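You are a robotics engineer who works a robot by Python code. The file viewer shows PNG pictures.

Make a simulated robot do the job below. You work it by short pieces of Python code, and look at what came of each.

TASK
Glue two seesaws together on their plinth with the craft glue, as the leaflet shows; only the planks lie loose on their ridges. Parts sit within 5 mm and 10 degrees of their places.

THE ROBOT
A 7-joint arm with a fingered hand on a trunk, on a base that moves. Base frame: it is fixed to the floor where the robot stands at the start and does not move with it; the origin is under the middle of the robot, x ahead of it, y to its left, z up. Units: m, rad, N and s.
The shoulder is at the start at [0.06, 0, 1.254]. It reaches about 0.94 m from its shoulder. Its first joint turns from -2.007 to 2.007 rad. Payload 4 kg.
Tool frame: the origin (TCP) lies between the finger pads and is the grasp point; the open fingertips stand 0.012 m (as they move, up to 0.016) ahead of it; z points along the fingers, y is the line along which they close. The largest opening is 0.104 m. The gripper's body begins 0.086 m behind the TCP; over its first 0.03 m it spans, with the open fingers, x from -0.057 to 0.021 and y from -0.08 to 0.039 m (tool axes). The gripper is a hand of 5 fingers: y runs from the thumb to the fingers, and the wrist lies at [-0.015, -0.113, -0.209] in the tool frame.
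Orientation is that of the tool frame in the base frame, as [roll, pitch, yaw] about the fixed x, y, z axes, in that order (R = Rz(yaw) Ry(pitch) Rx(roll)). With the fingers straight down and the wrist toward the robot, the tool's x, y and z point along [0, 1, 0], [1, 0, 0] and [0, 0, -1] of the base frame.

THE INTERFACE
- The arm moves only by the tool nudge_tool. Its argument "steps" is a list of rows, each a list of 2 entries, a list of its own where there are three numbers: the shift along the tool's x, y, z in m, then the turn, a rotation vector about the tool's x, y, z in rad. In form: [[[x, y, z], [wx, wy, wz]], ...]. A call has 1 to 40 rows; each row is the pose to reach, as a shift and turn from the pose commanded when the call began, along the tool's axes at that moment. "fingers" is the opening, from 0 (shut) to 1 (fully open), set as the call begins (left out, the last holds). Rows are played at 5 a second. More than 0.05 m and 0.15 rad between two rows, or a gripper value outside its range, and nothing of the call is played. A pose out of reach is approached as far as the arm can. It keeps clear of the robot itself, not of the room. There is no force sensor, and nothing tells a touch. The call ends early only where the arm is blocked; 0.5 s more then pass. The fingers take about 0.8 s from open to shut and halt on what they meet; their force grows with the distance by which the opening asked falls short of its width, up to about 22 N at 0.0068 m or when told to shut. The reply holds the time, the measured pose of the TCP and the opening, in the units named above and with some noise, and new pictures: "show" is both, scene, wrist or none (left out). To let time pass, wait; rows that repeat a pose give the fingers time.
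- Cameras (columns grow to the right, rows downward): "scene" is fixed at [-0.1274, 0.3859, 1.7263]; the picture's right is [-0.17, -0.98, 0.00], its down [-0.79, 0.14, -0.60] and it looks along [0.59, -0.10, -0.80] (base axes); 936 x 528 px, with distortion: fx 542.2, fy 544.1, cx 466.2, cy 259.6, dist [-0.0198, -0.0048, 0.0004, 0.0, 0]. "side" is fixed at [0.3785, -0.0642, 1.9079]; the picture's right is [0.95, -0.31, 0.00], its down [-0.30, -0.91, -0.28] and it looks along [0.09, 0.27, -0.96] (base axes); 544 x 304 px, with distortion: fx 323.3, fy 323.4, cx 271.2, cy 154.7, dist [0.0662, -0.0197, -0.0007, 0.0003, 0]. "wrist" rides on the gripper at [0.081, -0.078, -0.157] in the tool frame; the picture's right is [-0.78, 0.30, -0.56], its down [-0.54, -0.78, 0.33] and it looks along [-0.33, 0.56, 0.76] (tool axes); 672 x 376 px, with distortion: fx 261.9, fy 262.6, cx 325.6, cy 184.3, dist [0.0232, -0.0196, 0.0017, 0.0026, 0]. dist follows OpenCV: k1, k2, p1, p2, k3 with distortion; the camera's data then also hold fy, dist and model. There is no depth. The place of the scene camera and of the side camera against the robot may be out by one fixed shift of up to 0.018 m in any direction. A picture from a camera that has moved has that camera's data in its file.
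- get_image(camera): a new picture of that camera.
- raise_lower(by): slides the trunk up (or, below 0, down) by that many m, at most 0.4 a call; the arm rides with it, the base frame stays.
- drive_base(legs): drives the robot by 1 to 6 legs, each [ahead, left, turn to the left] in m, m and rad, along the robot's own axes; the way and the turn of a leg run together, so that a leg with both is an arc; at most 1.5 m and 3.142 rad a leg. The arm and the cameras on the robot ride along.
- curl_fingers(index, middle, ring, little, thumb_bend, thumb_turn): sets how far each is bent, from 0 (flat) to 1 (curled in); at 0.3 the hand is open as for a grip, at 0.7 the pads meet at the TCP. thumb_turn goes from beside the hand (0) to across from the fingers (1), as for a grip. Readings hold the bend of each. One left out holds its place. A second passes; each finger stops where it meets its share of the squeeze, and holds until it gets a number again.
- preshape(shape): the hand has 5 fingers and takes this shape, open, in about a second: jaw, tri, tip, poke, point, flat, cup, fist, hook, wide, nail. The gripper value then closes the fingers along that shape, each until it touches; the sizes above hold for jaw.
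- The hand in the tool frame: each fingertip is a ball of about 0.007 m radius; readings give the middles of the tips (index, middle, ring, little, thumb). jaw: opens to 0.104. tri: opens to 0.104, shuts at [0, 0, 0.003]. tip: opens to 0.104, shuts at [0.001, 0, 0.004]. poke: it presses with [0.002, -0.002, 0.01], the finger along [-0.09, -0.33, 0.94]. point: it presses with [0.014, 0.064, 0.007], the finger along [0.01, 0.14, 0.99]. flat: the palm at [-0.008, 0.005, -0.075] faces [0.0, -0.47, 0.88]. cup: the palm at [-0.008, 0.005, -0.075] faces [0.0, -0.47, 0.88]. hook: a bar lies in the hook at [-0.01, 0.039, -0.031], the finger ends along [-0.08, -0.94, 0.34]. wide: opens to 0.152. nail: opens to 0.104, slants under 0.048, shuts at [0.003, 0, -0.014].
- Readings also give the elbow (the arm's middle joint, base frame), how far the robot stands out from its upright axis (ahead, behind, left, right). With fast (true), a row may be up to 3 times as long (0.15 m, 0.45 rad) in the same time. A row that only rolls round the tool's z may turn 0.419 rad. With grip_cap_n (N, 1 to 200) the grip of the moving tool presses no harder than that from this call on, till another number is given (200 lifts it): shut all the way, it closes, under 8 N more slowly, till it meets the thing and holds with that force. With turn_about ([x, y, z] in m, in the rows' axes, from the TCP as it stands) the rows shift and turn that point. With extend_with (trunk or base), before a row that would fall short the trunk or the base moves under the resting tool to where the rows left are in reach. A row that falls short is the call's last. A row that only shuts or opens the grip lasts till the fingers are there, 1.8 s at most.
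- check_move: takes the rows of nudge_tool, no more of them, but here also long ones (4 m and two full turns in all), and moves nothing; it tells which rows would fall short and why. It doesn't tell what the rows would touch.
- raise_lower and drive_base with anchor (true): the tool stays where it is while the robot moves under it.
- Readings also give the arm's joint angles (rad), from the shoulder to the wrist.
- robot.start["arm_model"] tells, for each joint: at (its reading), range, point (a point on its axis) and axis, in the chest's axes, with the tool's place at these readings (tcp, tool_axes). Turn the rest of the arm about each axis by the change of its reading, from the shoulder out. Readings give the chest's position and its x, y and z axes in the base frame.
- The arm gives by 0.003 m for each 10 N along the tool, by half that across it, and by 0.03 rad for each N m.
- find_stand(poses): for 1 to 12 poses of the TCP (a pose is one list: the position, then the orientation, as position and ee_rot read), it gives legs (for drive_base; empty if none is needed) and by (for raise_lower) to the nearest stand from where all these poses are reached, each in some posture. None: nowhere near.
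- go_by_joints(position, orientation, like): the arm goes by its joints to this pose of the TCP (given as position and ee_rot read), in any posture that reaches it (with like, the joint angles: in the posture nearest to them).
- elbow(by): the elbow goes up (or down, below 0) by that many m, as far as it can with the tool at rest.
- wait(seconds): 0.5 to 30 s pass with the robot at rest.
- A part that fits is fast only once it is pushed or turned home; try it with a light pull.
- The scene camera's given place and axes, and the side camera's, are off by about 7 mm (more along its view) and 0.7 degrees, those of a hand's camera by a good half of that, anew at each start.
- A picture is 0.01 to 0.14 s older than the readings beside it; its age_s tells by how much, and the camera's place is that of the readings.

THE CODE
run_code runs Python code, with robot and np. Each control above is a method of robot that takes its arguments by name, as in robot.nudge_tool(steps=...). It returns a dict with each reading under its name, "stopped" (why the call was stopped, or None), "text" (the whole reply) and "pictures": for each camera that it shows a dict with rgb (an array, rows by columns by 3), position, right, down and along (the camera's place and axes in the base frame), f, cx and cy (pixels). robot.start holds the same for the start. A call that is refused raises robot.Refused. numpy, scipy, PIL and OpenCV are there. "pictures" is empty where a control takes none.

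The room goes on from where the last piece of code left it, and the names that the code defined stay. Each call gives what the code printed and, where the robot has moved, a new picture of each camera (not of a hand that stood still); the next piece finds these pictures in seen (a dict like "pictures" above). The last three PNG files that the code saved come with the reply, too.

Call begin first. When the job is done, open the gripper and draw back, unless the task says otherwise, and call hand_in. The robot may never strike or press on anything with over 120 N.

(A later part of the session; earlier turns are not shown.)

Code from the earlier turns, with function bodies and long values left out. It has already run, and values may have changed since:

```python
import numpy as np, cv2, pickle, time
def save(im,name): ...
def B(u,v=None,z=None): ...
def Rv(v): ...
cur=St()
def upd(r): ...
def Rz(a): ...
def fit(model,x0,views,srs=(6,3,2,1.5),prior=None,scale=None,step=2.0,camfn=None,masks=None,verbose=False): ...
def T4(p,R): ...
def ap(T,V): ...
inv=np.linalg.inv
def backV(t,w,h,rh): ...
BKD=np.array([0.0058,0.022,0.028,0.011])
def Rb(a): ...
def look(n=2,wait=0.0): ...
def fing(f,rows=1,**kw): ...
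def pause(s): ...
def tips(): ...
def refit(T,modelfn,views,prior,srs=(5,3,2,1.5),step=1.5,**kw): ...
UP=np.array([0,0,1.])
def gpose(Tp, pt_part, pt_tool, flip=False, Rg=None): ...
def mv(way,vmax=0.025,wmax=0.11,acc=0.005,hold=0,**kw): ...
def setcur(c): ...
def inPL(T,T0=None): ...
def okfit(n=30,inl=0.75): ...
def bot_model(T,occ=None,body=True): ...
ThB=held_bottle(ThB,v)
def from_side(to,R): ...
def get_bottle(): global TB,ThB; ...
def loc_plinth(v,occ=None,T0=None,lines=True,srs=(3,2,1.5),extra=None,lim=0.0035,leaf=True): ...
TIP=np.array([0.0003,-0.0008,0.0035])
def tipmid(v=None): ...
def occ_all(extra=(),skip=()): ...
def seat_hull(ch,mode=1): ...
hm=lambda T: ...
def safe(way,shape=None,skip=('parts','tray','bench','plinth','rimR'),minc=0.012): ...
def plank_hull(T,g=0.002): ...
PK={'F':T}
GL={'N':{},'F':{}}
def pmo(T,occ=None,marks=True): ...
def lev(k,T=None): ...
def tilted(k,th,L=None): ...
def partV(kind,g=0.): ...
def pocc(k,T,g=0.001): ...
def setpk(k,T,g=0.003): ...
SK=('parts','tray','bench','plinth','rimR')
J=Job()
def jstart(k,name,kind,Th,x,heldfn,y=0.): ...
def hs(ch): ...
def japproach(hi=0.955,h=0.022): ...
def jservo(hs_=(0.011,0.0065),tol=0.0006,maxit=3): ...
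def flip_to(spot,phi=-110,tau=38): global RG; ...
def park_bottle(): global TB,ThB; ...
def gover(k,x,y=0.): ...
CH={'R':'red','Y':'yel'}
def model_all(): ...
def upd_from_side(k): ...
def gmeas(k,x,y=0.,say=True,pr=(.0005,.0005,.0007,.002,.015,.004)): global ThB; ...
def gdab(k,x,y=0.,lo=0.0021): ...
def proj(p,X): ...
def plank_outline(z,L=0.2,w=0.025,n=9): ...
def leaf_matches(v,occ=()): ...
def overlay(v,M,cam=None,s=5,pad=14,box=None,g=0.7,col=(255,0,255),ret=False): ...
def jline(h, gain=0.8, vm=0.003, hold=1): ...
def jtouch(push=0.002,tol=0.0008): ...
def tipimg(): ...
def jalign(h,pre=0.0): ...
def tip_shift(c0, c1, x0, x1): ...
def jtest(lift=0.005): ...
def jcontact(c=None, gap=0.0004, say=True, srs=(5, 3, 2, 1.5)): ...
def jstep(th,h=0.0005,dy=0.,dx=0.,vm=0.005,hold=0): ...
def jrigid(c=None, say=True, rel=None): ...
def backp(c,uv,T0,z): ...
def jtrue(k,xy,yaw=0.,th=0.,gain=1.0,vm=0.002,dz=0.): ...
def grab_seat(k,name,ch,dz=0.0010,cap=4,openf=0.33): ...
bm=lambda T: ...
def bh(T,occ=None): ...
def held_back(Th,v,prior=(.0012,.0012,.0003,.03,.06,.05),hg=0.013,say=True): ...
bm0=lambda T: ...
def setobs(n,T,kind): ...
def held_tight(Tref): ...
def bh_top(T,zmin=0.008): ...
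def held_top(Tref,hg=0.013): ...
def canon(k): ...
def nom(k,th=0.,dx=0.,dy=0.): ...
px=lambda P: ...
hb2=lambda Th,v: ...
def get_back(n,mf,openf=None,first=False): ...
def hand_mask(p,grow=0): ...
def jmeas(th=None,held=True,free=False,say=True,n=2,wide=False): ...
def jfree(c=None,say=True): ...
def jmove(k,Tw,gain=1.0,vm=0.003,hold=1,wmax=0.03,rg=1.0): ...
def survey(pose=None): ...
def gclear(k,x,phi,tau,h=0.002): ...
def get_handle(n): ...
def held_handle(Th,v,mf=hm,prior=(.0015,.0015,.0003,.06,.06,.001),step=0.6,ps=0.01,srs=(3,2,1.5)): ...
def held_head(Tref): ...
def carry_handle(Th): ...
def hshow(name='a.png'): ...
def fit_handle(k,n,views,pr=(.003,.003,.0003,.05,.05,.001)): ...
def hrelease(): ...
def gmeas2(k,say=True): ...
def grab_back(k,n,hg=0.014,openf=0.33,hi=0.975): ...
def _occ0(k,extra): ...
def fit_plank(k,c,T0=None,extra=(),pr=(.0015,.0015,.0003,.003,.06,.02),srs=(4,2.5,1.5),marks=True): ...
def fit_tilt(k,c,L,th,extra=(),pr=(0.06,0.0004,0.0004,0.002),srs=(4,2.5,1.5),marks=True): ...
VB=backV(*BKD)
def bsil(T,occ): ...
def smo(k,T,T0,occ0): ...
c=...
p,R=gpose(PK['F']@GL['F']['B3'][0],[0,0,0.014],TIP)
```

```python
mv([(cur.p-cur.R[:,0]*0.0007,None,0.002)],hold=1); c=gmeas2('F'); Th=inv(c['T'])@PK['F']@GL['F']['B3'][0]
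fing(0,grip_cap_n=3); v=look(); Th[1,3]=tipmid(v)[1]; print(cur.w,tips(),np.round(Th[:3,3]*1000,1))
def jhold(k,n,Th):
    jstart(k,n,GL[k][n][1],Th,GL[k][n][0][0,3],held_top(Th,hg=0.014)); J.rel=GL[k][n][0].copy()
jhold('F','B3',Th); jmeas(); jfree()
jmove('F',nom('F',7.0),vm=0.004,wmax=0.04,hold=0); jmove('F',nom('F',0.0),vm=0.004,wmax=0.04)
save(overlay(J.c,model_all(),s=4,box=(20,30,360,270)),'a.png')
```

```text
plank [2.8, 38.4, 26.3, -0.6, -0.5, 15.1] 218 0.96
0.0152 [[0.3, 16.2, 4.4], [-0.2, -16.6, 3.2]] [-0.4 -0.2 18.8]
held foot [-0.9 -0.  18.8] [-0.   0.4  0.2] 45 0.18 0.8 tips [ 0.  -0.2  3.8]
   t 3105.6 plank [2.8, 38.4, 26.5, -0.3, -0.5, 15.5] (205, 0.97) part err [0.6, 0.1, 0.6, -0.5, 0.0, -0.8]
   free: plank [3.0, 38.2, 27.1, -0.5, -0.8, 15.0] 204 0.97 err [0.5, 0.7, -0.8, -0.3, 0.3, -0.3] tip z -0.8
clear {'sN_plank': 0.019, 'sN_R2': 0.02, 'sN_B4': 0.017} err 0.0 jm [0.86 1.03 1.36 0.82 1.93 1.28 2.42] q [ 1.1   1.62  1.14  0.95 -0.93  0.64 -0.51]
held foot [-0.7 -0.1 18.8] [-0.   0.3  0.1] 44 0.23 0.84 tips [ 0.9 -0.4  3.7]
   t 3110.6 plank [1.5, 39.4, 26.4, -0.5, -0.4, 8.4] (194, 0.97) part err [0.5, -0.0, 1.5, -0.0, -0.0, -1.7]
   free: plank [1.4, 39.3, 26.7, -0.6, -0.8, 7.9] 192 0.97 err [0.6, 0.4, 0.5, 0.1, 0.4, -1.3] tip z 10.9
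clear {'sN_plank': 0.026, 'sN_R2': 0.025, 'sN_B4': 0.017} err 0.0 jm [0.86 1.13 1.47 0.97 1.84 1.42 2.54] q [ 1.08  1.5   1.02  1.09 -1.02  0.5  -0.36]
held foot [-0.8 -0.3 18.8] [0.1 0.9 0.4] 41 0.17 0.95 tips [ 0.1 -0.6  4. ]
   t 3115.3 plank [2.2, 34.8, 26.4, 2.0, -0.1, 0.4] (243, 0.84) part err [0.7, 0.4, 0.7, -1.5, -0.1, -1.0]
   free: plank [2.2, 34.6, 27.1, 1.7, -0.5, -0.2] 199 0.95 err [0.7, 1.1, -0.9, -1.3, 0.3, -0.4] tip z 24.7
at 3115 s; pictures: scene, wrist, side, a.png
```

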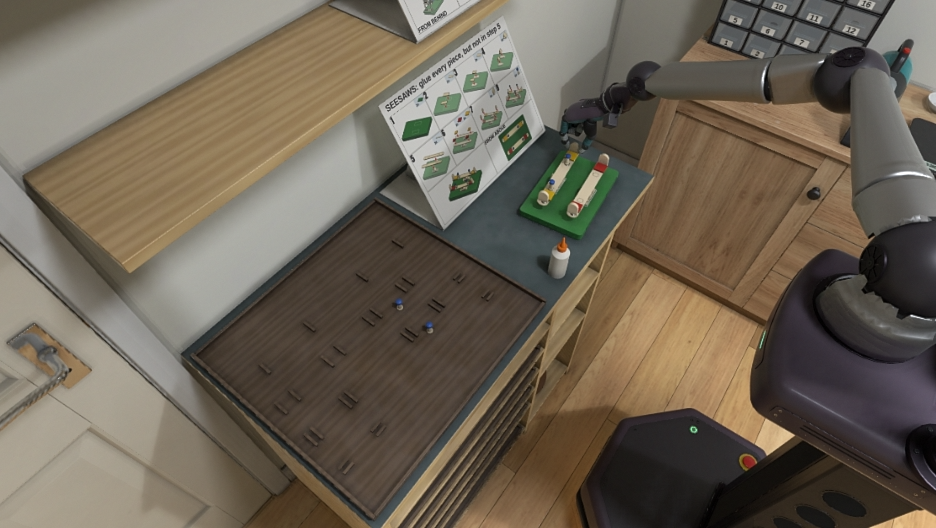

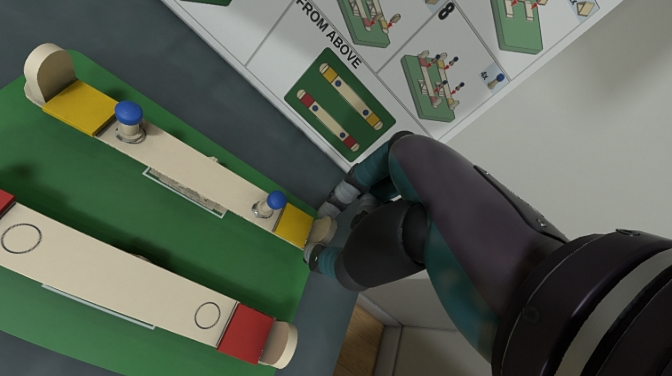

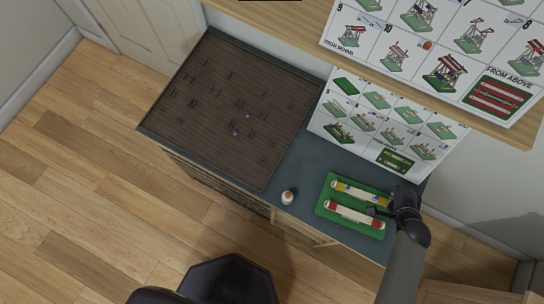

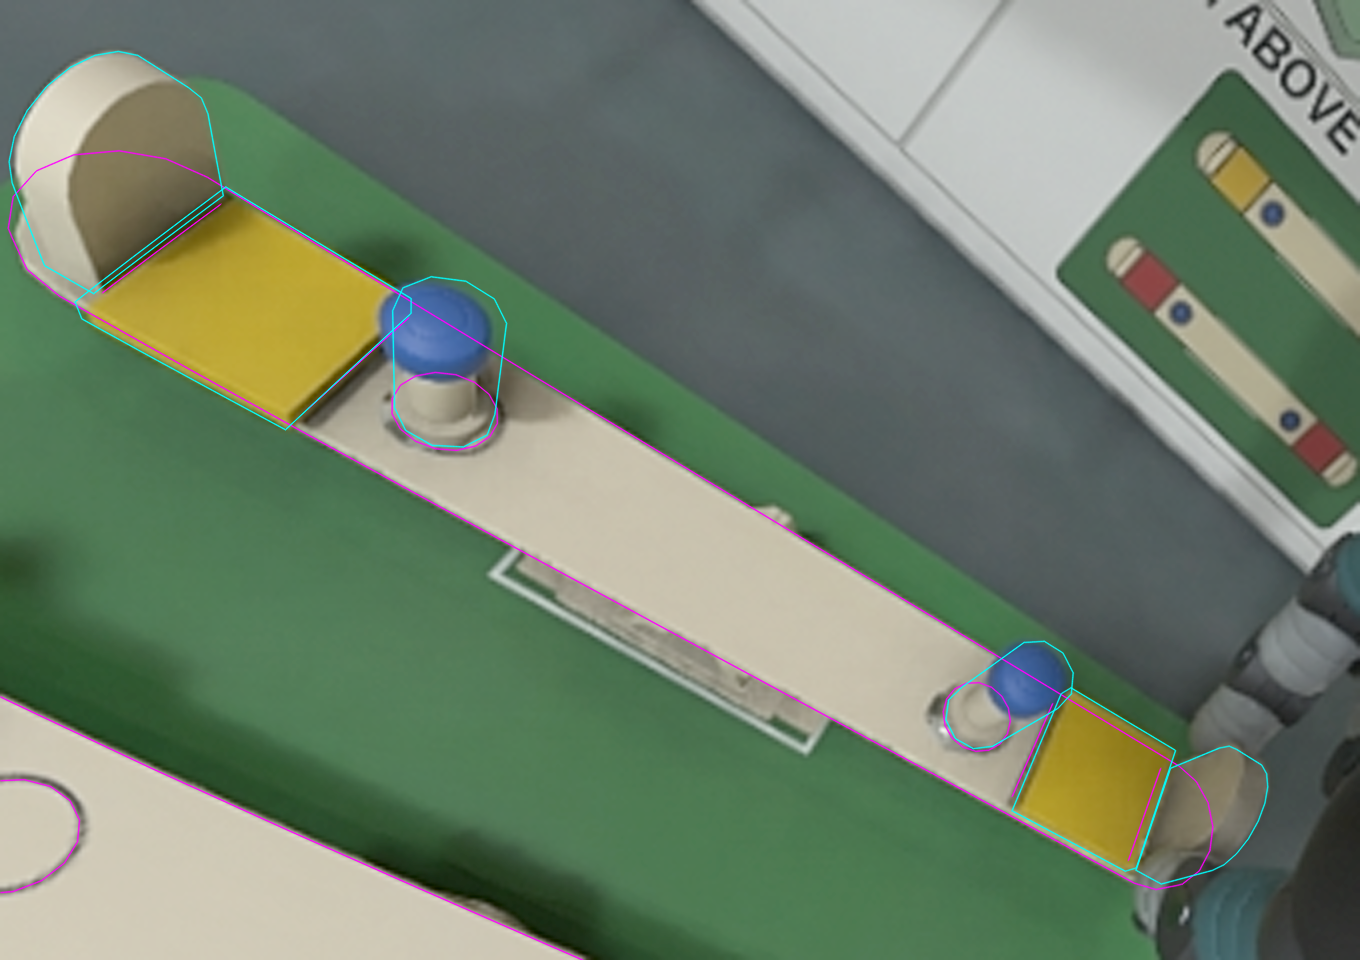

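```python
def jsettle(k,n=5,tx=0.7,ty=1.0,tyaw=0.6,tt=0.8,**kw):
    for i in range(n):
        x=inPL(PK[k]); w=inPL(nom(k,0,**kw))
        if abs(x[0]-w[0])<tx and abs(x[1]-w[1])<ty and abs(x[5])<tt and abs(x[3])<tyaw: print('settled',x); return True
        jmove(k,nom(k,0,**kw),gain=0.55,vm=0.002)
    print('not yet',inPL(PK[k]))
jsettle('F')
```

```text
clear {'sN_plank': 0.032, 'sN_R2': 0.03, 'sN_B4': 0.018} err 0.0002 jm [0.86 1.2  1.54 1.06 1.81 1.52 2.68] q [ 1.09  1.51  1.02  1.1  -1.06  0.49 -0.32]
held foot [-0.2 -0.4 18.8] [0.1 1.  0.3] 43 0.23 0.88 tips [ 0.7 -0.4  4.1]
   t 3117.3 plank [1.3, 40.2, 26.5, -0.7, -0.1, 1.1] (205, 0.97) part err [1.0, 0.0, 1.2, 0.2, 0.0, -1.7]
   free: plank [1.6, 39.9, 27.3, -1.0, -0.4, 0.5] 201 0.98 err [0.8, 0.8, -0.6, 0.4, 0.3, -1.1] tip z 24.5
clear {'sN_plank': 0.032, 'sN_R2': 0.03, 'sN_B4': 0.018} err 0.0 jm [0.86 1.2  1.54 1.07 1.81 1.52 2.67] q [ 1.09  1.51  1.02  1.1  -1.06  0.49 -0.33]
held foot [-0.6 -0.2 18.8] [0.1 0.6 0.2] 43 0.2 0.84 tips [ 0.8 -0.3  4. ]
   t 3118.7 plank [1.7, 39.2, 26.0, -0.5, -0.2, 1.3] (200, 0.96) part err [1.1, 0.2, 1.4, 0.4, -0.1, -2.5]
   free: plank [1.7, 39.1, 26.2, -0.7, -0.6, 1.0] 196 0.97 err [1.2, 0.5, 0.7, 0.5, 0.3, -2.2] tip z 22.5
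clear {'sN_plank': 0.032, 'sN_R2': 0.03, 'sN_B4': 0.018} err 0.0 jm [0.86 1.2  1.55 1.07 1.8  1.52 2.67] q [ 1.09  1.5   1.02  1.11 -1.06  0.49 -0.33]
held foot [-0.9 -0.2 18.8] [0.1 0.8 0.4] 41 0.19 0.83 tips [ 0.2 -0.3  4. ]
   t 3120.0 plank [1.4, 36.0, 26.3, 1.0, -0.1, -0.1] (220, 0.94) part err [1.3, 0.8, 0.1, -0.6, -0.1, -1.4]
   free: plank [1.5, 35.8, 26.7, 0.9, -0.4, -0.4] 212 0.95 err [1.2, 1.1, -0.8, -0.5, 0.2, -1.1] tip z 24.1
clear {'sN_plank': 0.032, 'sN_R2': 0.03, 'sN_B4': 0.018} err 0.0001 jm [0.86 1.2  1.55 1.07 1.8  1.52 2.68] q [ 1.09  1.5   1.01  1.11 -1.06  0.48 -0.32]
held foot [-0.6 -0.3 18.8] [0.1 1.  0.4] 40 0.14 0.95 tips [ 0.2 -0.3  4. ]
   t 3121.7 plank [1.1, 37.2, 26.4, 1.1, -0.1, 0.3] (209, 0.95) part err [1.1, 0.5, 0.4, -1.0, -0.2, -1.4]
   free: plank [1.3, 36.9, 27.1, 1.0, -0.4, -0.0] 199 0.97 err [0.9, 1.0, -0.7, -1.0, 0.1, -1.1] tip z 25.1
clear {'sN_plank': 0.032, 'sN_R2': 0.03, 'sN_B4': 0.019} err 0.0001 jm [0.87 1.21 1.56 1.07 1.8  1.53 2.7 ] q [ 1.09  1.5   1.    1.11 -1.06  0.48 -0.3 ]
held foot [-0.5 -0.2 18.8] [0.2 1.1 0.4] 42 0.17 0.88 tips [ 0.7 -0.5  4.2]
   t 3123.2 plank [0.8, 38.5, 26.3, -0.2, -0.1, 1.2] (201, 0.97) part err [1.2, 0.5, 0.8, -0.3, -0.2, -2.2]
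   free: plank [0.9, 38.3, 26.9, -0.3, -0.4, 0.7] 200 0.97 err [1.0, 1.1, -0.6, -0.1, 0.1, -1.7] tip z 23.7
not yet [0.9, 38.3, 26.9, -0.3, -0.4, 0.7]
at 3123 s; pictures: scene, wrist, side
```

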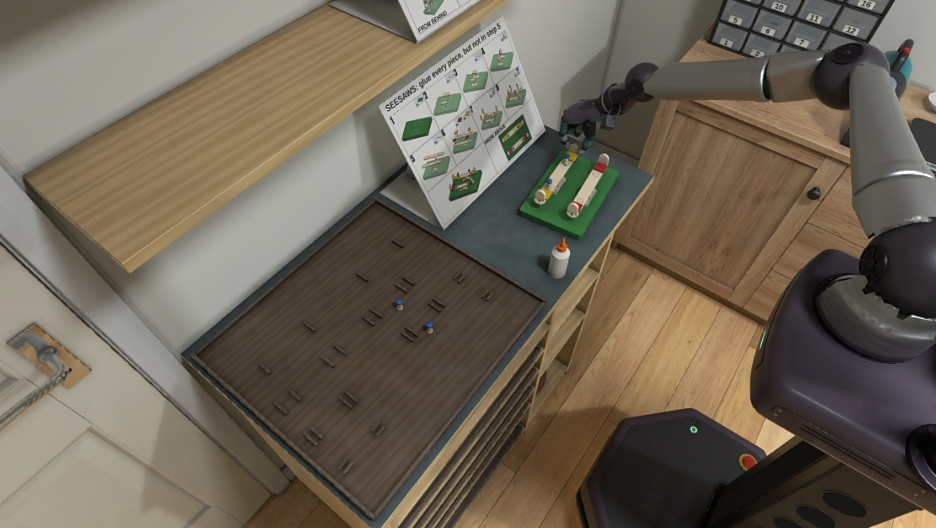

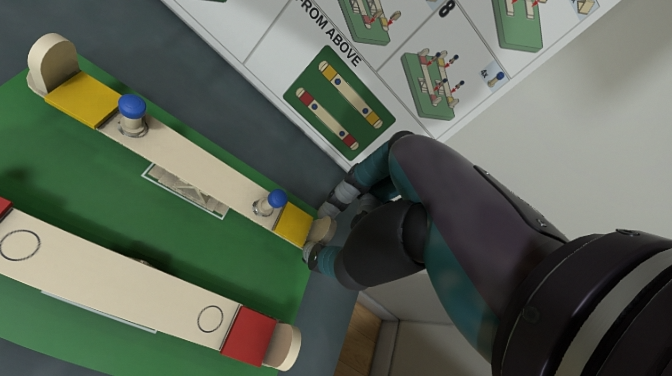

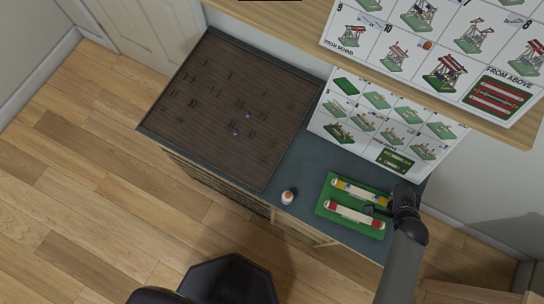

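```python
fing(0.33); c=gmeas2('F'); pause(2); c=gmeas2('F')
```

```text
plank [0.9, 38.4, 26.1, -0.6, -0.0, 0.4] 214 0.97
   plank [0.9, 38.5, 26.1, -0.6, -0.0, 0.7] 214 0.93
at 3127 s; pictures: scene, wrist, side
```

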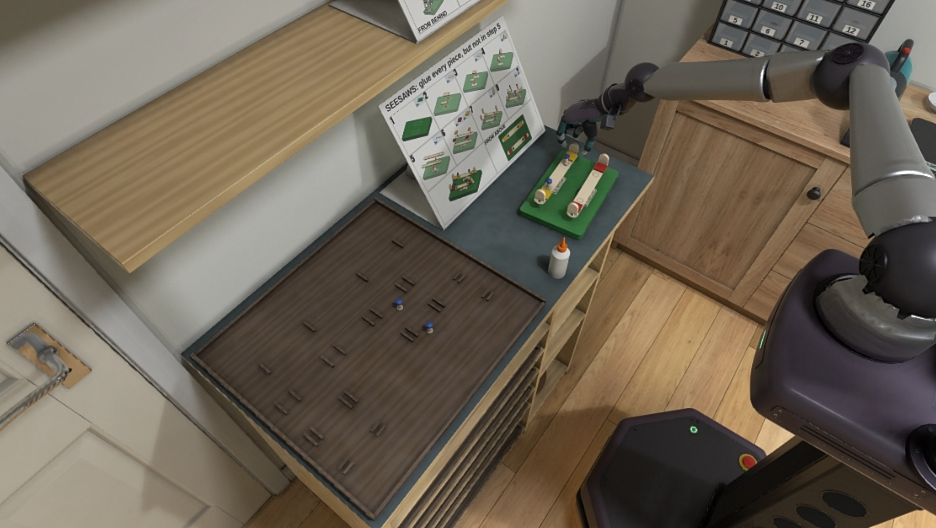

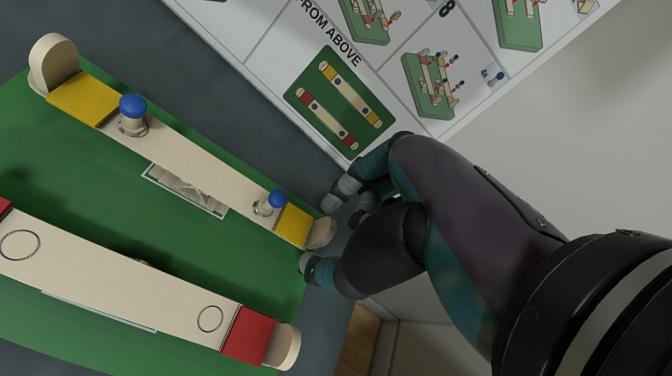

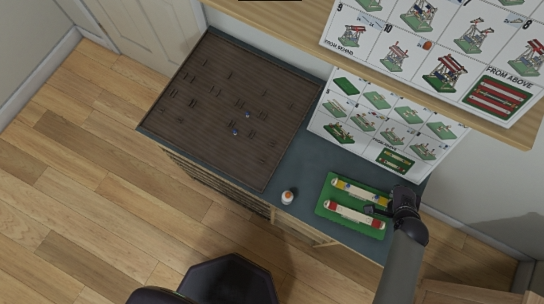

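```python
mv([(cur.p+UP*0.02,None,0.005),(cur.p+UP*0.045,None,0.012)]); c=survey(); setpk('F',tilted('F',0,lev('F'))); setpk('N',tilted('N',0,lev('N')))
for x in (0.046,-0.046): gclear('N',x,-110,35)
way=[(np.r_[cur.p[:2],0.99],None),(B(0.36,0.50,0.99),Rb(96))]; safe(way,minc=0.01); mv(way,vmax=0.04,wmax=0.14)
get_bottle()
flip_to(ap(PK['N'],[[0.046,0,0]])[0],tau=35); c=gover('N',0.046)
save(overlay(c,model_all()+bot_model(c['T']@ThB),s=3,box=(120,20,420,300)),'a.png'); CG1=c
```

```text
clear {'sN_R2': 0.078, 'sN_B4': 0.06, 'sF_Y2': 0.076, 'sF_B3': 0.054, 'sF_H3': 0.055} err 0.0 jm [0.78 1.34 1.5  1.13 1.83 1.44 2.73] q [ 1.17  1.32  1.05  1.31 -1.03  0.51 -0.21]
fix [1.  0.4 0.3]
N [2.2, -36.8, 26.8, 0.9, -0.1, 1.6] 238 0.79
F [0.4, 38.7, 26.6, -1.2, -0.0, -1.1] 121 0.97
N 0.046 -110 35 {'sF_plank': 0.034, 'sF_Y2': 0.031, 'sF_B3': 0.028, 'sF_H3': 0.014, 'sN_plank': 0.01, 'sN_R2': 0.009, 'sN_B4': 0.016} cam [ -25. -174.   54.] err 0.0001 jm 0.9
N -0.046 -110 35 {'sF_plank': 0.035, 'sF_Y1': 0.032, 'sF_B2': 0.02, 'sF_H4': 0.016, 'sN_plank': 0.01, 'sN_R1': 0.015, 'sN_B1': 0.019} cam [-117. -176.   54.] err 0.0000 jm 0.76
clear {'sF_B3': 0.072, 'sF_H3': 0.07, 'sN_B4': 0.074} err 0.0001 jm [0.77 1.15 1.49 0.87 1.65 1.45 2.39] q [ 0.78  0.84  0.61  1.78 -1.22  0.12  0.61]
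clear {'bench': 0.044, 'plinth': 0.067, 'bottle': 0.041} err 0.0002 jm [0.58 0.85 1.46 0.28 1.68 0.34 2.43] q [ 1.08  1.86  0.52  2.12 -0.59 -1.66  0.45]
bottle at [0.2749, 0.4244, 0.8197]
clear {'bench': 0.055, 'tray': 0.079, 'rimR': 0.079, 'sN_B4': 0.076, 'sN_B1': 0.068} err 0.0 jm [0.88 0.9  1.73 0.38 2.43 0.41 1.39] q [ 0.55  0.94  0.02  1.86 -0.32 -0.88 -1.62]
clear {'bench': 0.059, 'plinth': 0.038, 'sF_plank': 0.037, 'sF_Y1': 0.069, 'sF_Y2': 0.034, 'sF_B3': 0.029, 'sF_B2': 0.075, 'sF_H3': 0.016, 'sF_H4': 0.047, 'sN_plank': 0.012, 'sN_R2': 0.011, 'sN_R1': 0.051, 'sN_B4': 0.017, 'sN_B1': 0.047} err 0.0002 jm [1.4  1.25 2.54 0.79 2.55 1.01 1.34] q [ 0.55  1.17  0.02  1.75 -0.29 -1.   -1.66]
   t 3158.3 tip err [-3.   0.2 33. ] by plank [-3.  0. 33.] (215, 0.97) (152, 49) plank [2.1, -36.7, 26.1, 0.9, -0.1, 0.1]
at 3158 s; pictures: scene, wrist, side, a.png
```

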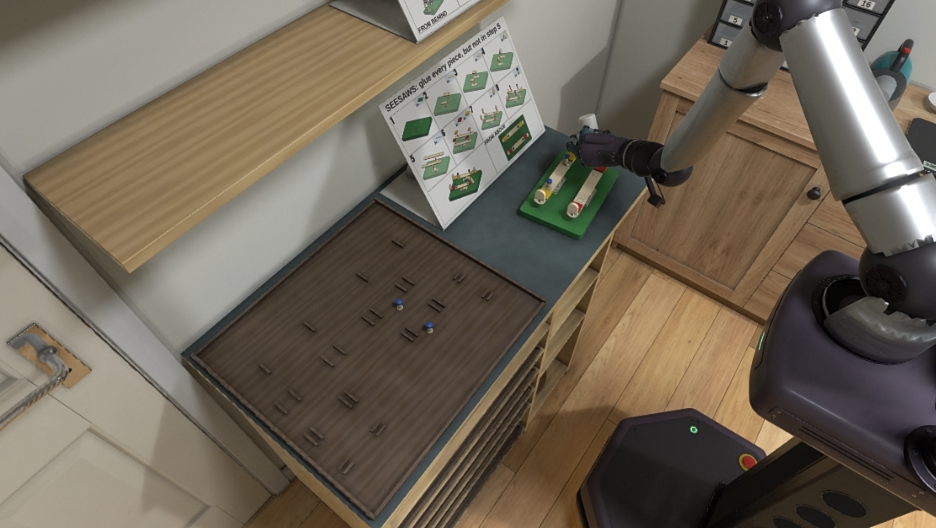

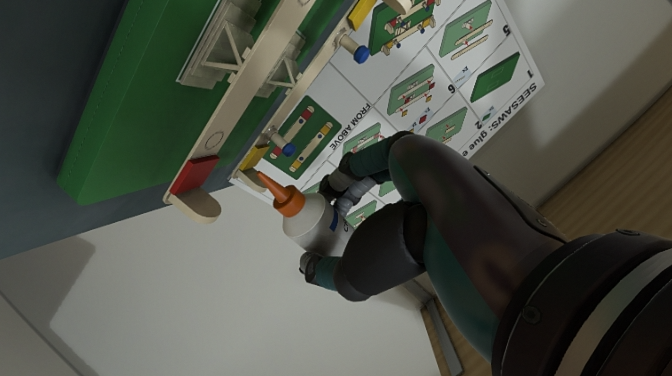

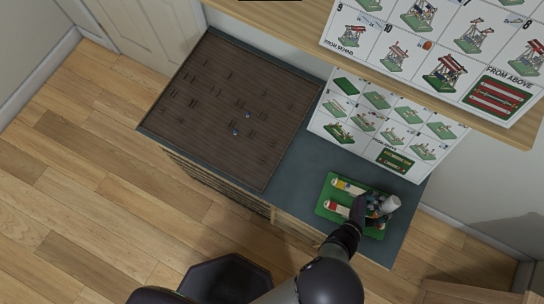

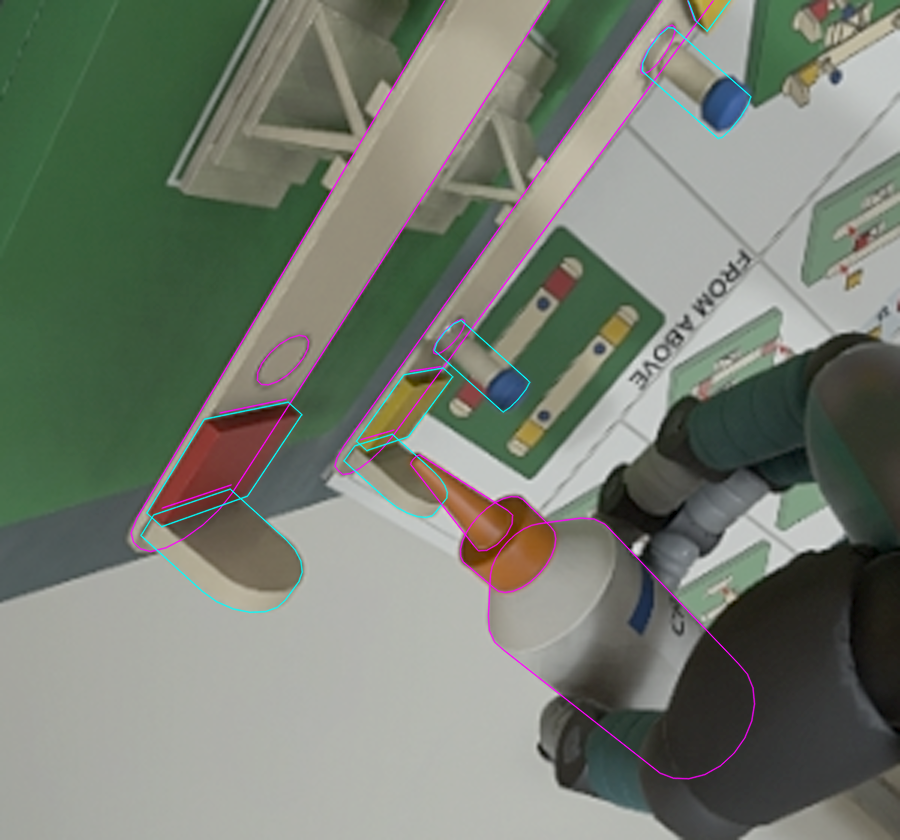

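```python
im1,t1=gdab('N',0.046,lo=0.0023); CG2=gdab.c13
CG3=gover('N',-0.046); im2,t2=gdab('N',-0.046,lo=0.0023); CG4=gdab.c13; print(t1,t2)
save(np.vstack([im1,im2]),'a.png')
```

```text
t 3159.5 tip err [ 1.8  0.  13.1] by plank [ 1.9  0.2 12.9] (296, 0.94) (113, 44) plank [1.9, -37.0, 26.4, 0.9, -0.0, 0.2]
   t 3160.4 tip err [-0.3 -0.6  5.6] by plank [-0.3 -0.5  5.7] (312, 0.96) (121, 40) plank [2.0, -37.0, 26.3, 1.0, 0.0, 0.2]
   t 3162.0 tip err [0.7 1.  1.8] by plank [0.9 1.2 2. ] (311, 0.98) (126, 38) plank [1.8, -37.0, 26.4, 0.8, -0.2, 0.3]
clear {'bench': 0.059, 'plinth': 0.039, 'sF_plank': 0.038, 'sF_Y1': 0.037, 'sF_Y2': 0.078, 'sF_B3': 0.064, 'sF_B2': 0.023, 'sF_H3': 0.064, 'sF_H4': 0.018, 'sN_plank': 0.012, 'sN_R2': 0.061, 'sN_R1': 0.016, 'sN_B4': 0.05, 'sN_B1': 0.024} err 0.0 jm [1.41 1.24 2.49 0.64 2.55 0.89 1.24] q [ 0.38  1.15  0.06  1.9  -0.06 -1.12 -1.76]
   t 3167.8 tip err [-2.2 -0.9 36.3] by plank [-1.8 -0.7 36.8] (214, 0.98) (192, 36) plank [1.7, -37.1, 26.0, 0.9, -0.0, -0.0]
   t 3168.9 tip err [-0.2 -0.4 12.7] by plank [ 0.1  0.3 12.2] (221, 0.99) (197, 26) plank [1.6, -37.5, 26.4, 1.0, -0.1, 0.1]
   t 3169.7 tip err [0.1 0.3 6.6] by plank [0.3 0.9 6.6] (231, 0.98) (200, 21) plank [1.5, -37.6, 26.4, 1.0, -0.1, 0.1]
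   t 3171.1 tip err [0.1 0.  1.8] by plank [0.2 0.8 1.7] (226, 0.98) (203, 24) plank [1.6, -37.8, 26.5, 1.0, -0.1, 0.1]
3162.0 3171.1
at 3173 s; pictures: scene, wrist, side, a.png
```

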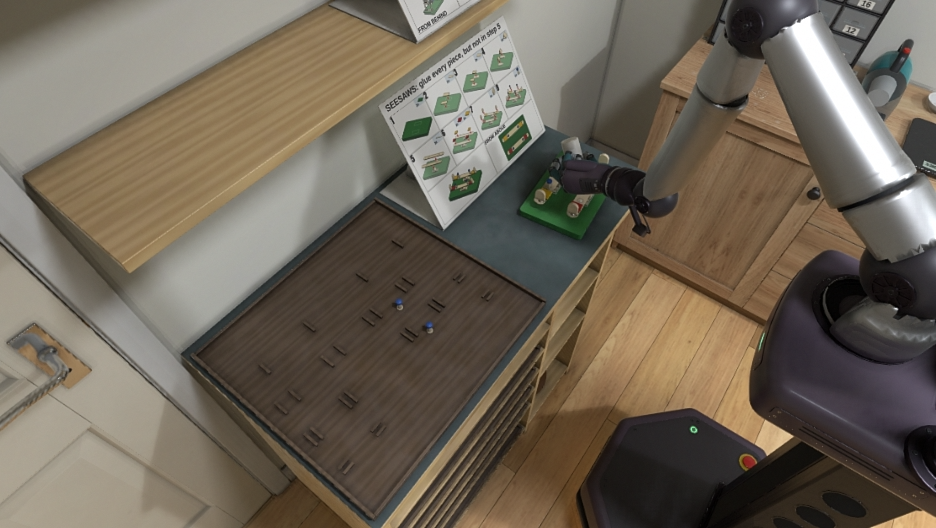

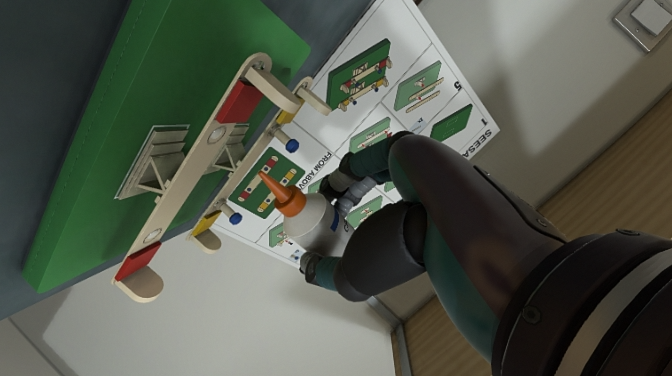

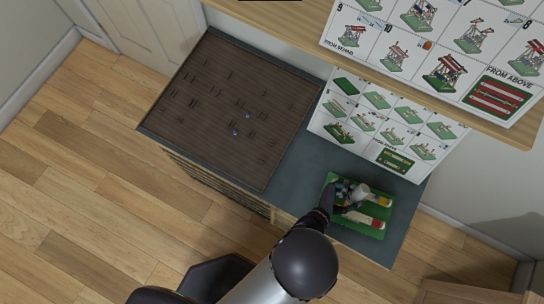

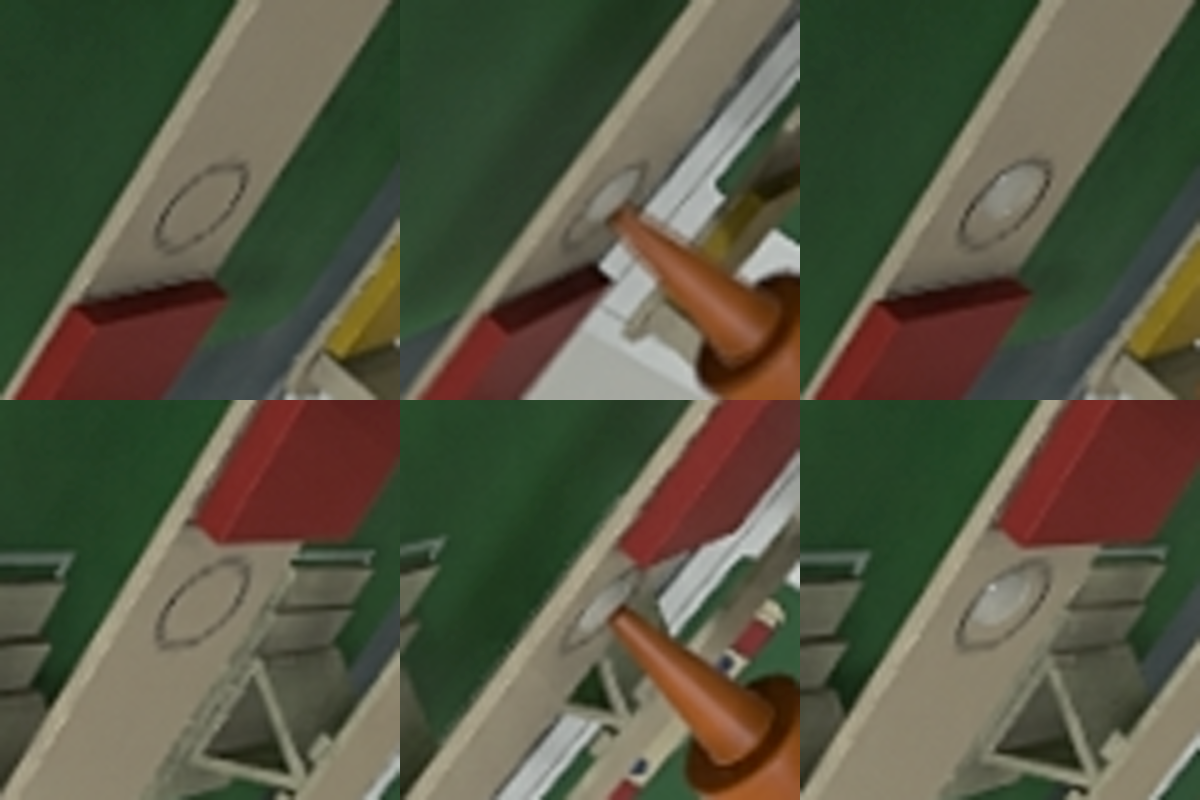

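```python
def smo(k,T,T0,occ0):
    nh=sum(kd=='handle' for _,kd in GL[k].values())
    M=pmo(T,pocc(k,T0,0.0015 if nh==0 else 0.003)+occ0,marks=nh<2)
    if nh>=2:
        for n,(Tr,kd) in GL[k].items():
            if kd=='back': M.append(bsil(T@Tr,[plank_hull(T0,0.001)]+[ap(T0@t,partV(d,0.001)) for t,d in GL[k].values() if d!='back']+occ0))
    return M
park_bottle(); from_side(B(0.24,0.56,0.98),Rb(90)); upd(robot.preshape(shape='tip')); fing(0.28)
Th=get_handle('H1'); Th=carry_handle(Th); v=carry_handle.v; im1=overlay(v,hm(v['T']@Th),s=8,box=(285,190,365,270)); canon('N')
jstart('N','H1','handle',Th,0.046,held_head(Th)); J.th=0.
japproach(0.985,h=0.022); jservo(hs_=(0.011,0.006),maxit=1); jalign(0.004,0.022)
c=J.c; save(np.hstack([im1,overlay(c,pmo(PK['N'])+hm(c['T']@J.Th),s=8,box=(270,190,360,270))]),'a.png')
```

```text
clear {'bench': 0.015, 'tray': 0.06, 'plinth': 0.061, 'rimR': 0.059, 'sF_B2': 0.07, 'sF_H4': 0.068, 'sN_plank': 0.068, 'sN_R1': 0.066, 'sN_B1': 0.058} err 0.0 jm [0.9  0.85 1.75 0.41 2.43 0.42 1.25] q [ 1.02  1.85  0.7   2.07 -0.43 -1.56  0.35]
parked [0.2755, 0.4233, 0.8202, -0.0, -0.9, -0.2] 193 0.91 t 3186.3
clear {'bench': 0.062, 'bottle': 0.041} err 0.0001 jm [0.56 0.91 1.38 0.28 1.22 0.38 1.71] q [ 0.46  0.93  0.62  1.63 -1.63  0.36  1.29]
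clear {'xH2': 0.034} err 0.0 jm [1.25 1.16 2.17 1.01 1.81 1.85 1.5 ] q [-0.71  1.24 -0.39  1.38 -0.82  0.03  1.5 ]
clear {'xH2': 0.047} err 0.0 jm [1.29 1.37 2.24 1.2  1.96 1.87 1.51] q [-0.66  1.15 -0.33  1.42 -0.89  0.08  1.49]
hover [0.0064, 0.5432, 0.825, 0.0, 0.0, -0.0] 32 0.14 0.0278
low [ -0.8  -0.5 -15.1]
at [ 0.8 -0.4 -0.1]
at [ 0.3 -0.4  0.4]
w 0.0086 0.0087 [[1.2, 10.7, 3.4], [-0.3, -11.6, 2.3]]
held foot [ 2.3 -0.1 24.4] head [ 1.8 -0.1  3.1] [ 0.   1.5 -0.1] 36 0.15 0.97 s 0.007 mid [ 0.4 -0.4  2.8]
clear {'xH2': 0.075} err 0.0001 jm [1.34 1.13 1.98 1.   1.75 1.74 1.58] q [ 0.62  0.93  0.59  1.59 -1.1   0.2   0.56]
held foot [ 2.1 -0.4 24.4] head [ 1.8 -0.4  3.1] [-0.1  0.8 -0.1] 36 0.08 0.97 s -0.002 mid [ 0.4 -0.4  2.8]
clear {'sF_plank': 0.048, 'sF_Y2': 0.046, 'sF_B3': 0.048, 'sF_B2': 0.079, 'sF_H3': 0.039} err 0.0 jm [0.64 1.24 1.52 1.03 1.74 1.55 2.42] q [ 1.26  1.3   0.94  1.5  -1.08  0.34 -0.19]
held foot [ 2.1 -0.3 24.4] head [ 1.8 -0.2  3.1] [-0.1  0.8 -0.1] 20 0.07 1.0 s 0.001 mid [ 0.1 -0.9  3.2]
   t 3218.4 plank [1.9, -37.0, 26.4, 0.6, 0.1, -0.4] (169, 1.0) part err [0.8, 0.7, 20.2, 0.2, 0.0, 0.5]
held foot [ 2.1 -0.3 24.4] head [ 1.8 -0.2  3.1] [-0.1  0.8 -0.1] 20 0.09 1.0 s 0.001 mid [ 0.1 -0.9  3.2]
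   t 3219.4 plank [1.7, -37.2, 26.2, 0.7, 0.1, 0.2] (168, 1.0) part err [-0.2, -0.1, 11.6, -0.0, -0.2, -0.7]
held foot [ 2.1 -0.3 24.4] head [ 1.8 -0.3  3.1] [-0.1  0.8 -0.1] 20 0.11 1.0 s 0.001 mid [ 0.1 -0.9  3.2]
   t 3220.1 plank [2.0, -37.2, 26.4, 0.6, 0.1, -0.1] (161, 1.0) part err [-0.8, -0.5, 5.5, 0.2, -0.1, 0.4]
held foot [ 2.1 -0.3 24.4] head [ 1.8 -0.3  3.1] [-0.1  0.8 -0.1] 20 0.07 1.0 s 0.001 mid [ 0.1 -0.9  3.2]
   t 3220.6 plank [1.9, -37.1, 26.3, 0.6, 0.1, -0.0] (167, 0.99) part err [-0.3, -0.6, 4.4, 0.0, -0.0, -0.0]
held foot [ 2.1 -0.4 24.4] head [ 1.8 -0.3  3.1] [-0.1  0.8 -0.1] 20 0.08 1.0 s 0.001 mid [ 0.1 -0.9  3.2]
   t 3221.2 plank [2.2, -37.3, 26.4, 0.6, 0.1, 0.1] (163, 1.0) part err [0.2, 0.2, 3.6, 0.1, -0.1, 1.1]
at 3221 s; pictures: scene, wrist, side, a.png
```

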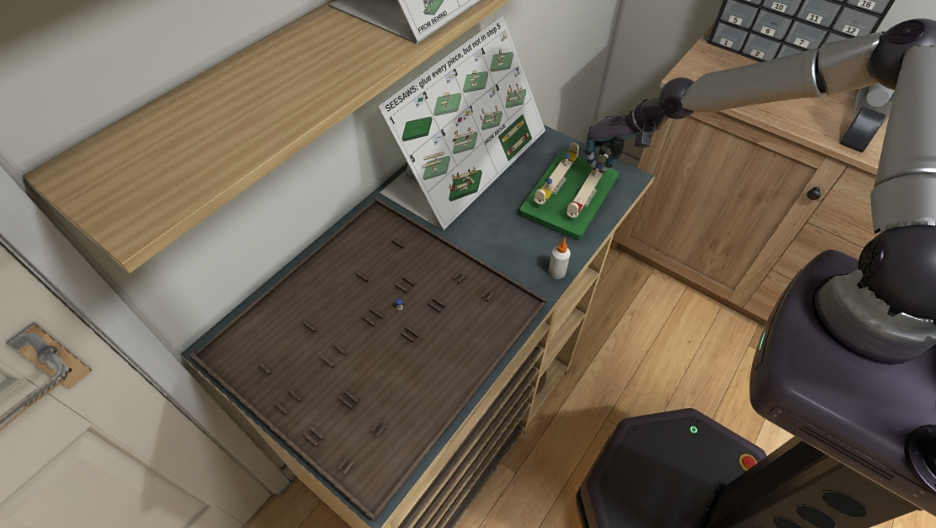

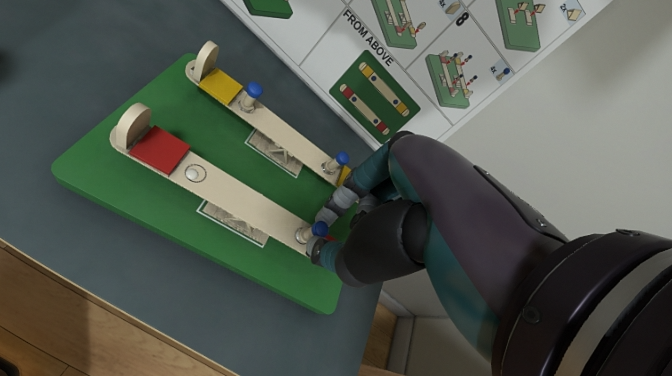

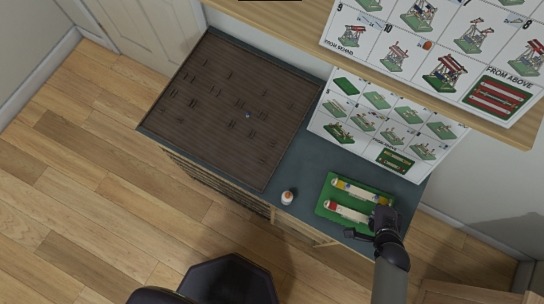

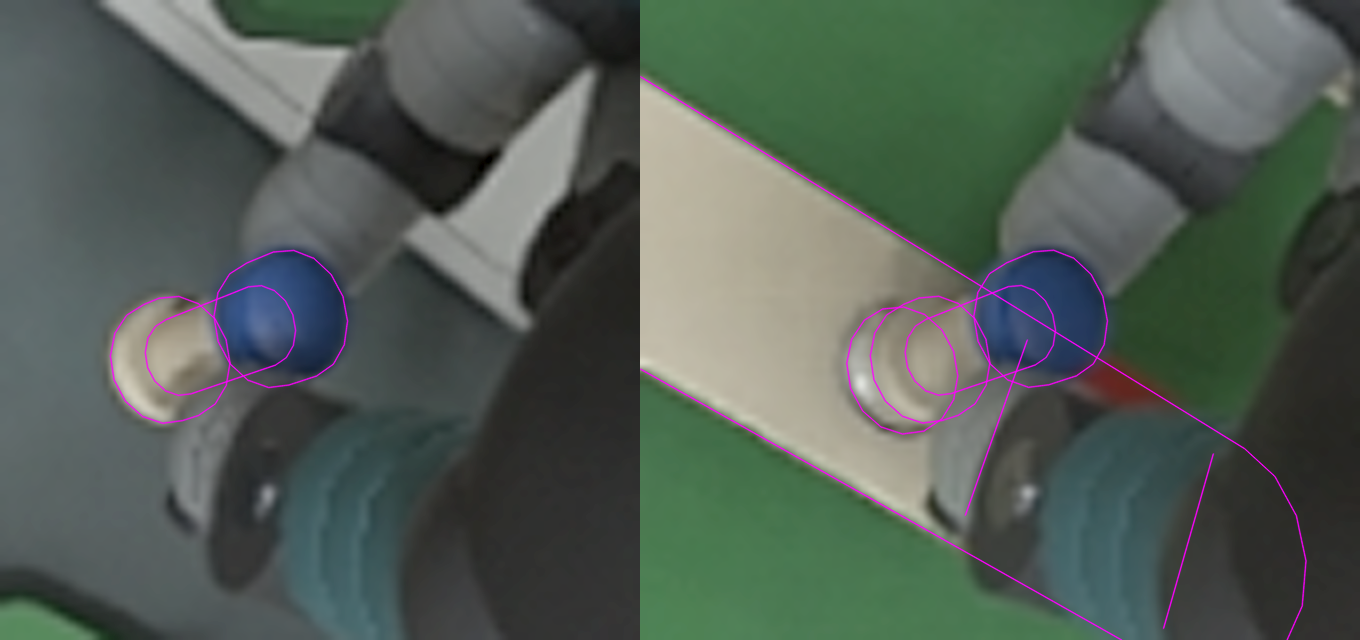

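```python
jtouch(push=0.0012); hshow()
```

```text
held foot [ 2.1 -0.3 24.4] head [ 1.8 -0.3  3.1] [-0.1  0.8 -0.1] 20 0.06 1.0 s 0.001 mid [ 0.1 -0.9  3.2]
   t 3221.6 plank [2.0, -37.1, 26.3, 0.6, 0.1, -0.0] (166, 1.0) part err [-0.3, 1.0, 3.3, 0.1, -0.1, 1.2]
held foot [ 2.2 -0.3 24.4] head [ 1.9 -0.3  3.1] [-0.1  0.8 -0.1] 20 0.07 1.0 s 0.000 mid [ 0.1 -0.9  3.2]
   t 3222.1 plank [2.0, -37.1, 26.3, 0.6, 0.1, 0.1] (166, 0.99) part err [0.8, 0.1, 1.9, 0.1, -0.1, 1.1]
held foot [ 2.1 -0.4 24.4] head [ 1.8 -0.3  3.1] [-0.1  0.8 -0.1] 20 0.08 1.0 s 0.001 mid [ 0.1 -0.9  3.2]
   t 3222.6 plank [2.1, -37.1, 26.3, 0.7, 0.1, 0.1] (164, 1.0) part err [0.0, -0.0, 2.8, 0.0, -0.1, 1.0]
held foot [ 2.1 -0.3 24.4] head [ 1.8 -0.3  3.1] [-0.1  0.8 -0.1] 20 0.07 1.0 s 0.001 mid [ 0.1 -0.9  3.2]
   t 3223.6 plank [1.9, -37.1, 26.4, 1.2, 0.1, 0.7] (172, 0.99) part err [-0.2, -0.8, -0.7, -0.4, -0.1, 0.4]
at 3225 s; pictures: scene, wrist, side, a.png
```

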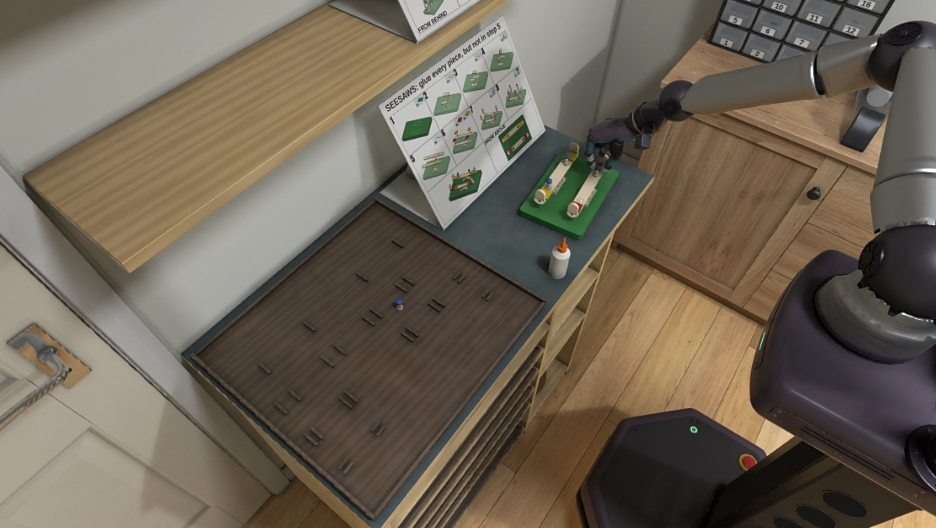

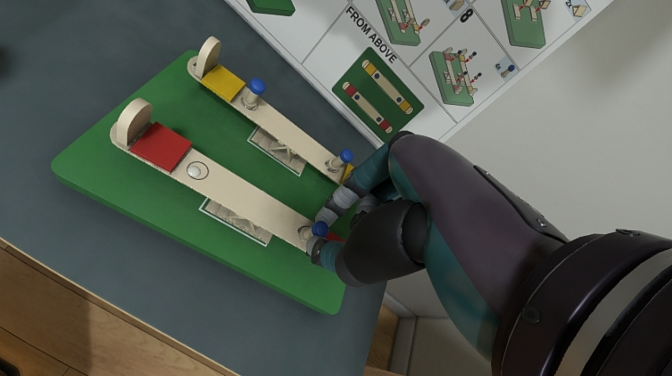

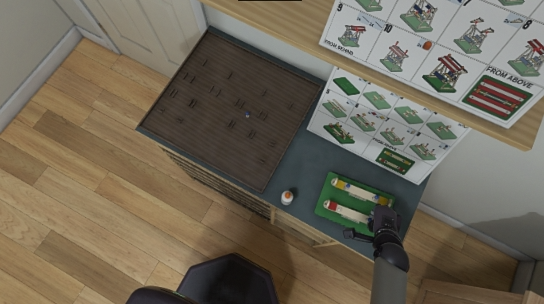

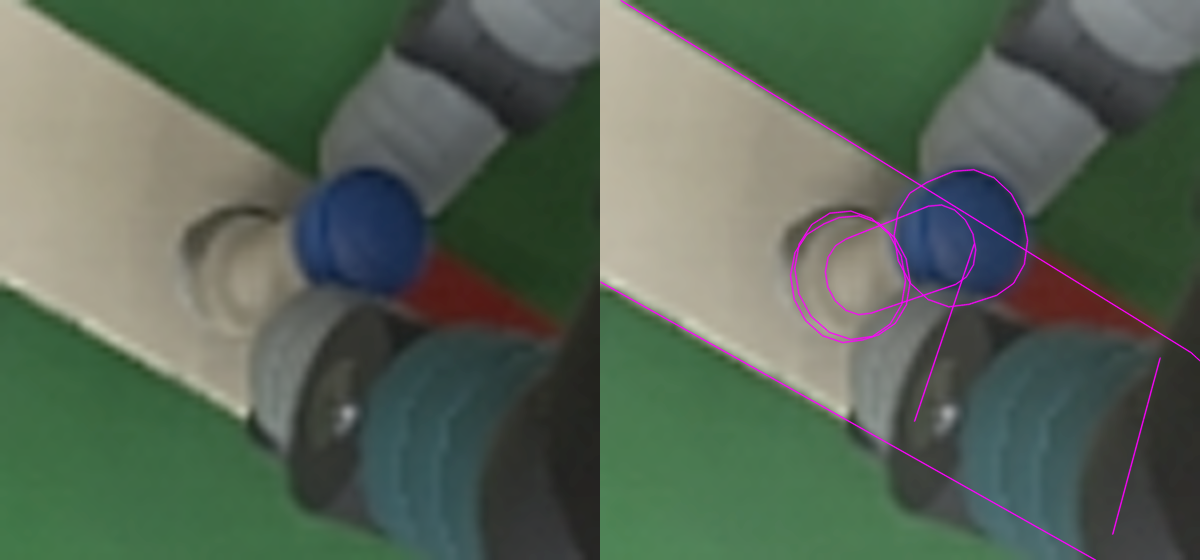

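```python
pause(20); jmeas(); T=PK['N']
mv([(cur.p-T[:3,1]*0.002,None,0.0015)],hold=2); jmeas(wide=True)
jmove('N',nom('N',6.5),vm=0.004,wmax=0.04,hold=0); hshow()
```

```text
held foot [ 2.1 -0.3 24.4] head [ 1.8 -0.3  3.1] [-0.1  0.8 -0.1] 20 0.08 1.0 s 0.001 mid [ 0.1 -0.9  3.2]
   t 3247.7 plank [1.9, -37.1, 26.4, 1.0, 0.1, 0.3] (167, 0.99) part err [-0.2, -0.6, -1.0, -0.3, -0.1, 0.8]
held foot [ 2.2 -0.4 24.4] head [ 1.9 -0.3  3.1] [-0.1  0.8 -0.1] 20 0.07 1.0 s 0.000 mid [ 0.1 -0.9  3.2]
   t 3251.2 plank [2.8, -38.1, 26.4, 0.6, 0.1, -0.5] (172, 0.97) part err [-0.7, -0.8, -0.7, 0.1, -0.2, 1.6]
clear {'sF_plank': 0.033, 'sF_Y2': 0.032, 'sF_B3': 0.038, 'sF_H3': 0.028} err 0.0 jm [0.64 1.23 1.52 1.23 1.85 1.53 2.63] q [ 1.31  1.48  1.05  1.37 -0.97  0.48 -0.37]
held foot [ 2.1 -0.4 24.4] head [ 1.8 -0.4  3.1] [-0.1  0.8 -0.1] 22 0.08 1.0 s 0.001 mid [ 0.2 -1.6  3.7]
   t 3258.1 plank [1.9, -37.2, 26.5, -0.2, -0.0, 7.4] (159, 1.0) part err [-0.1, -0.5, -1.4, 0.2, -0.3, 0.8]
   free: plank [2.0, -37.5, 27.1, -0.3, -0.0, 7.1] 159 1.0 err [-0.1, -0.2, -2.2, 0.4, -0.3, 1.1] tip z 12.7
at 3259 s; pictures: scene, wrist, side, a.png
```

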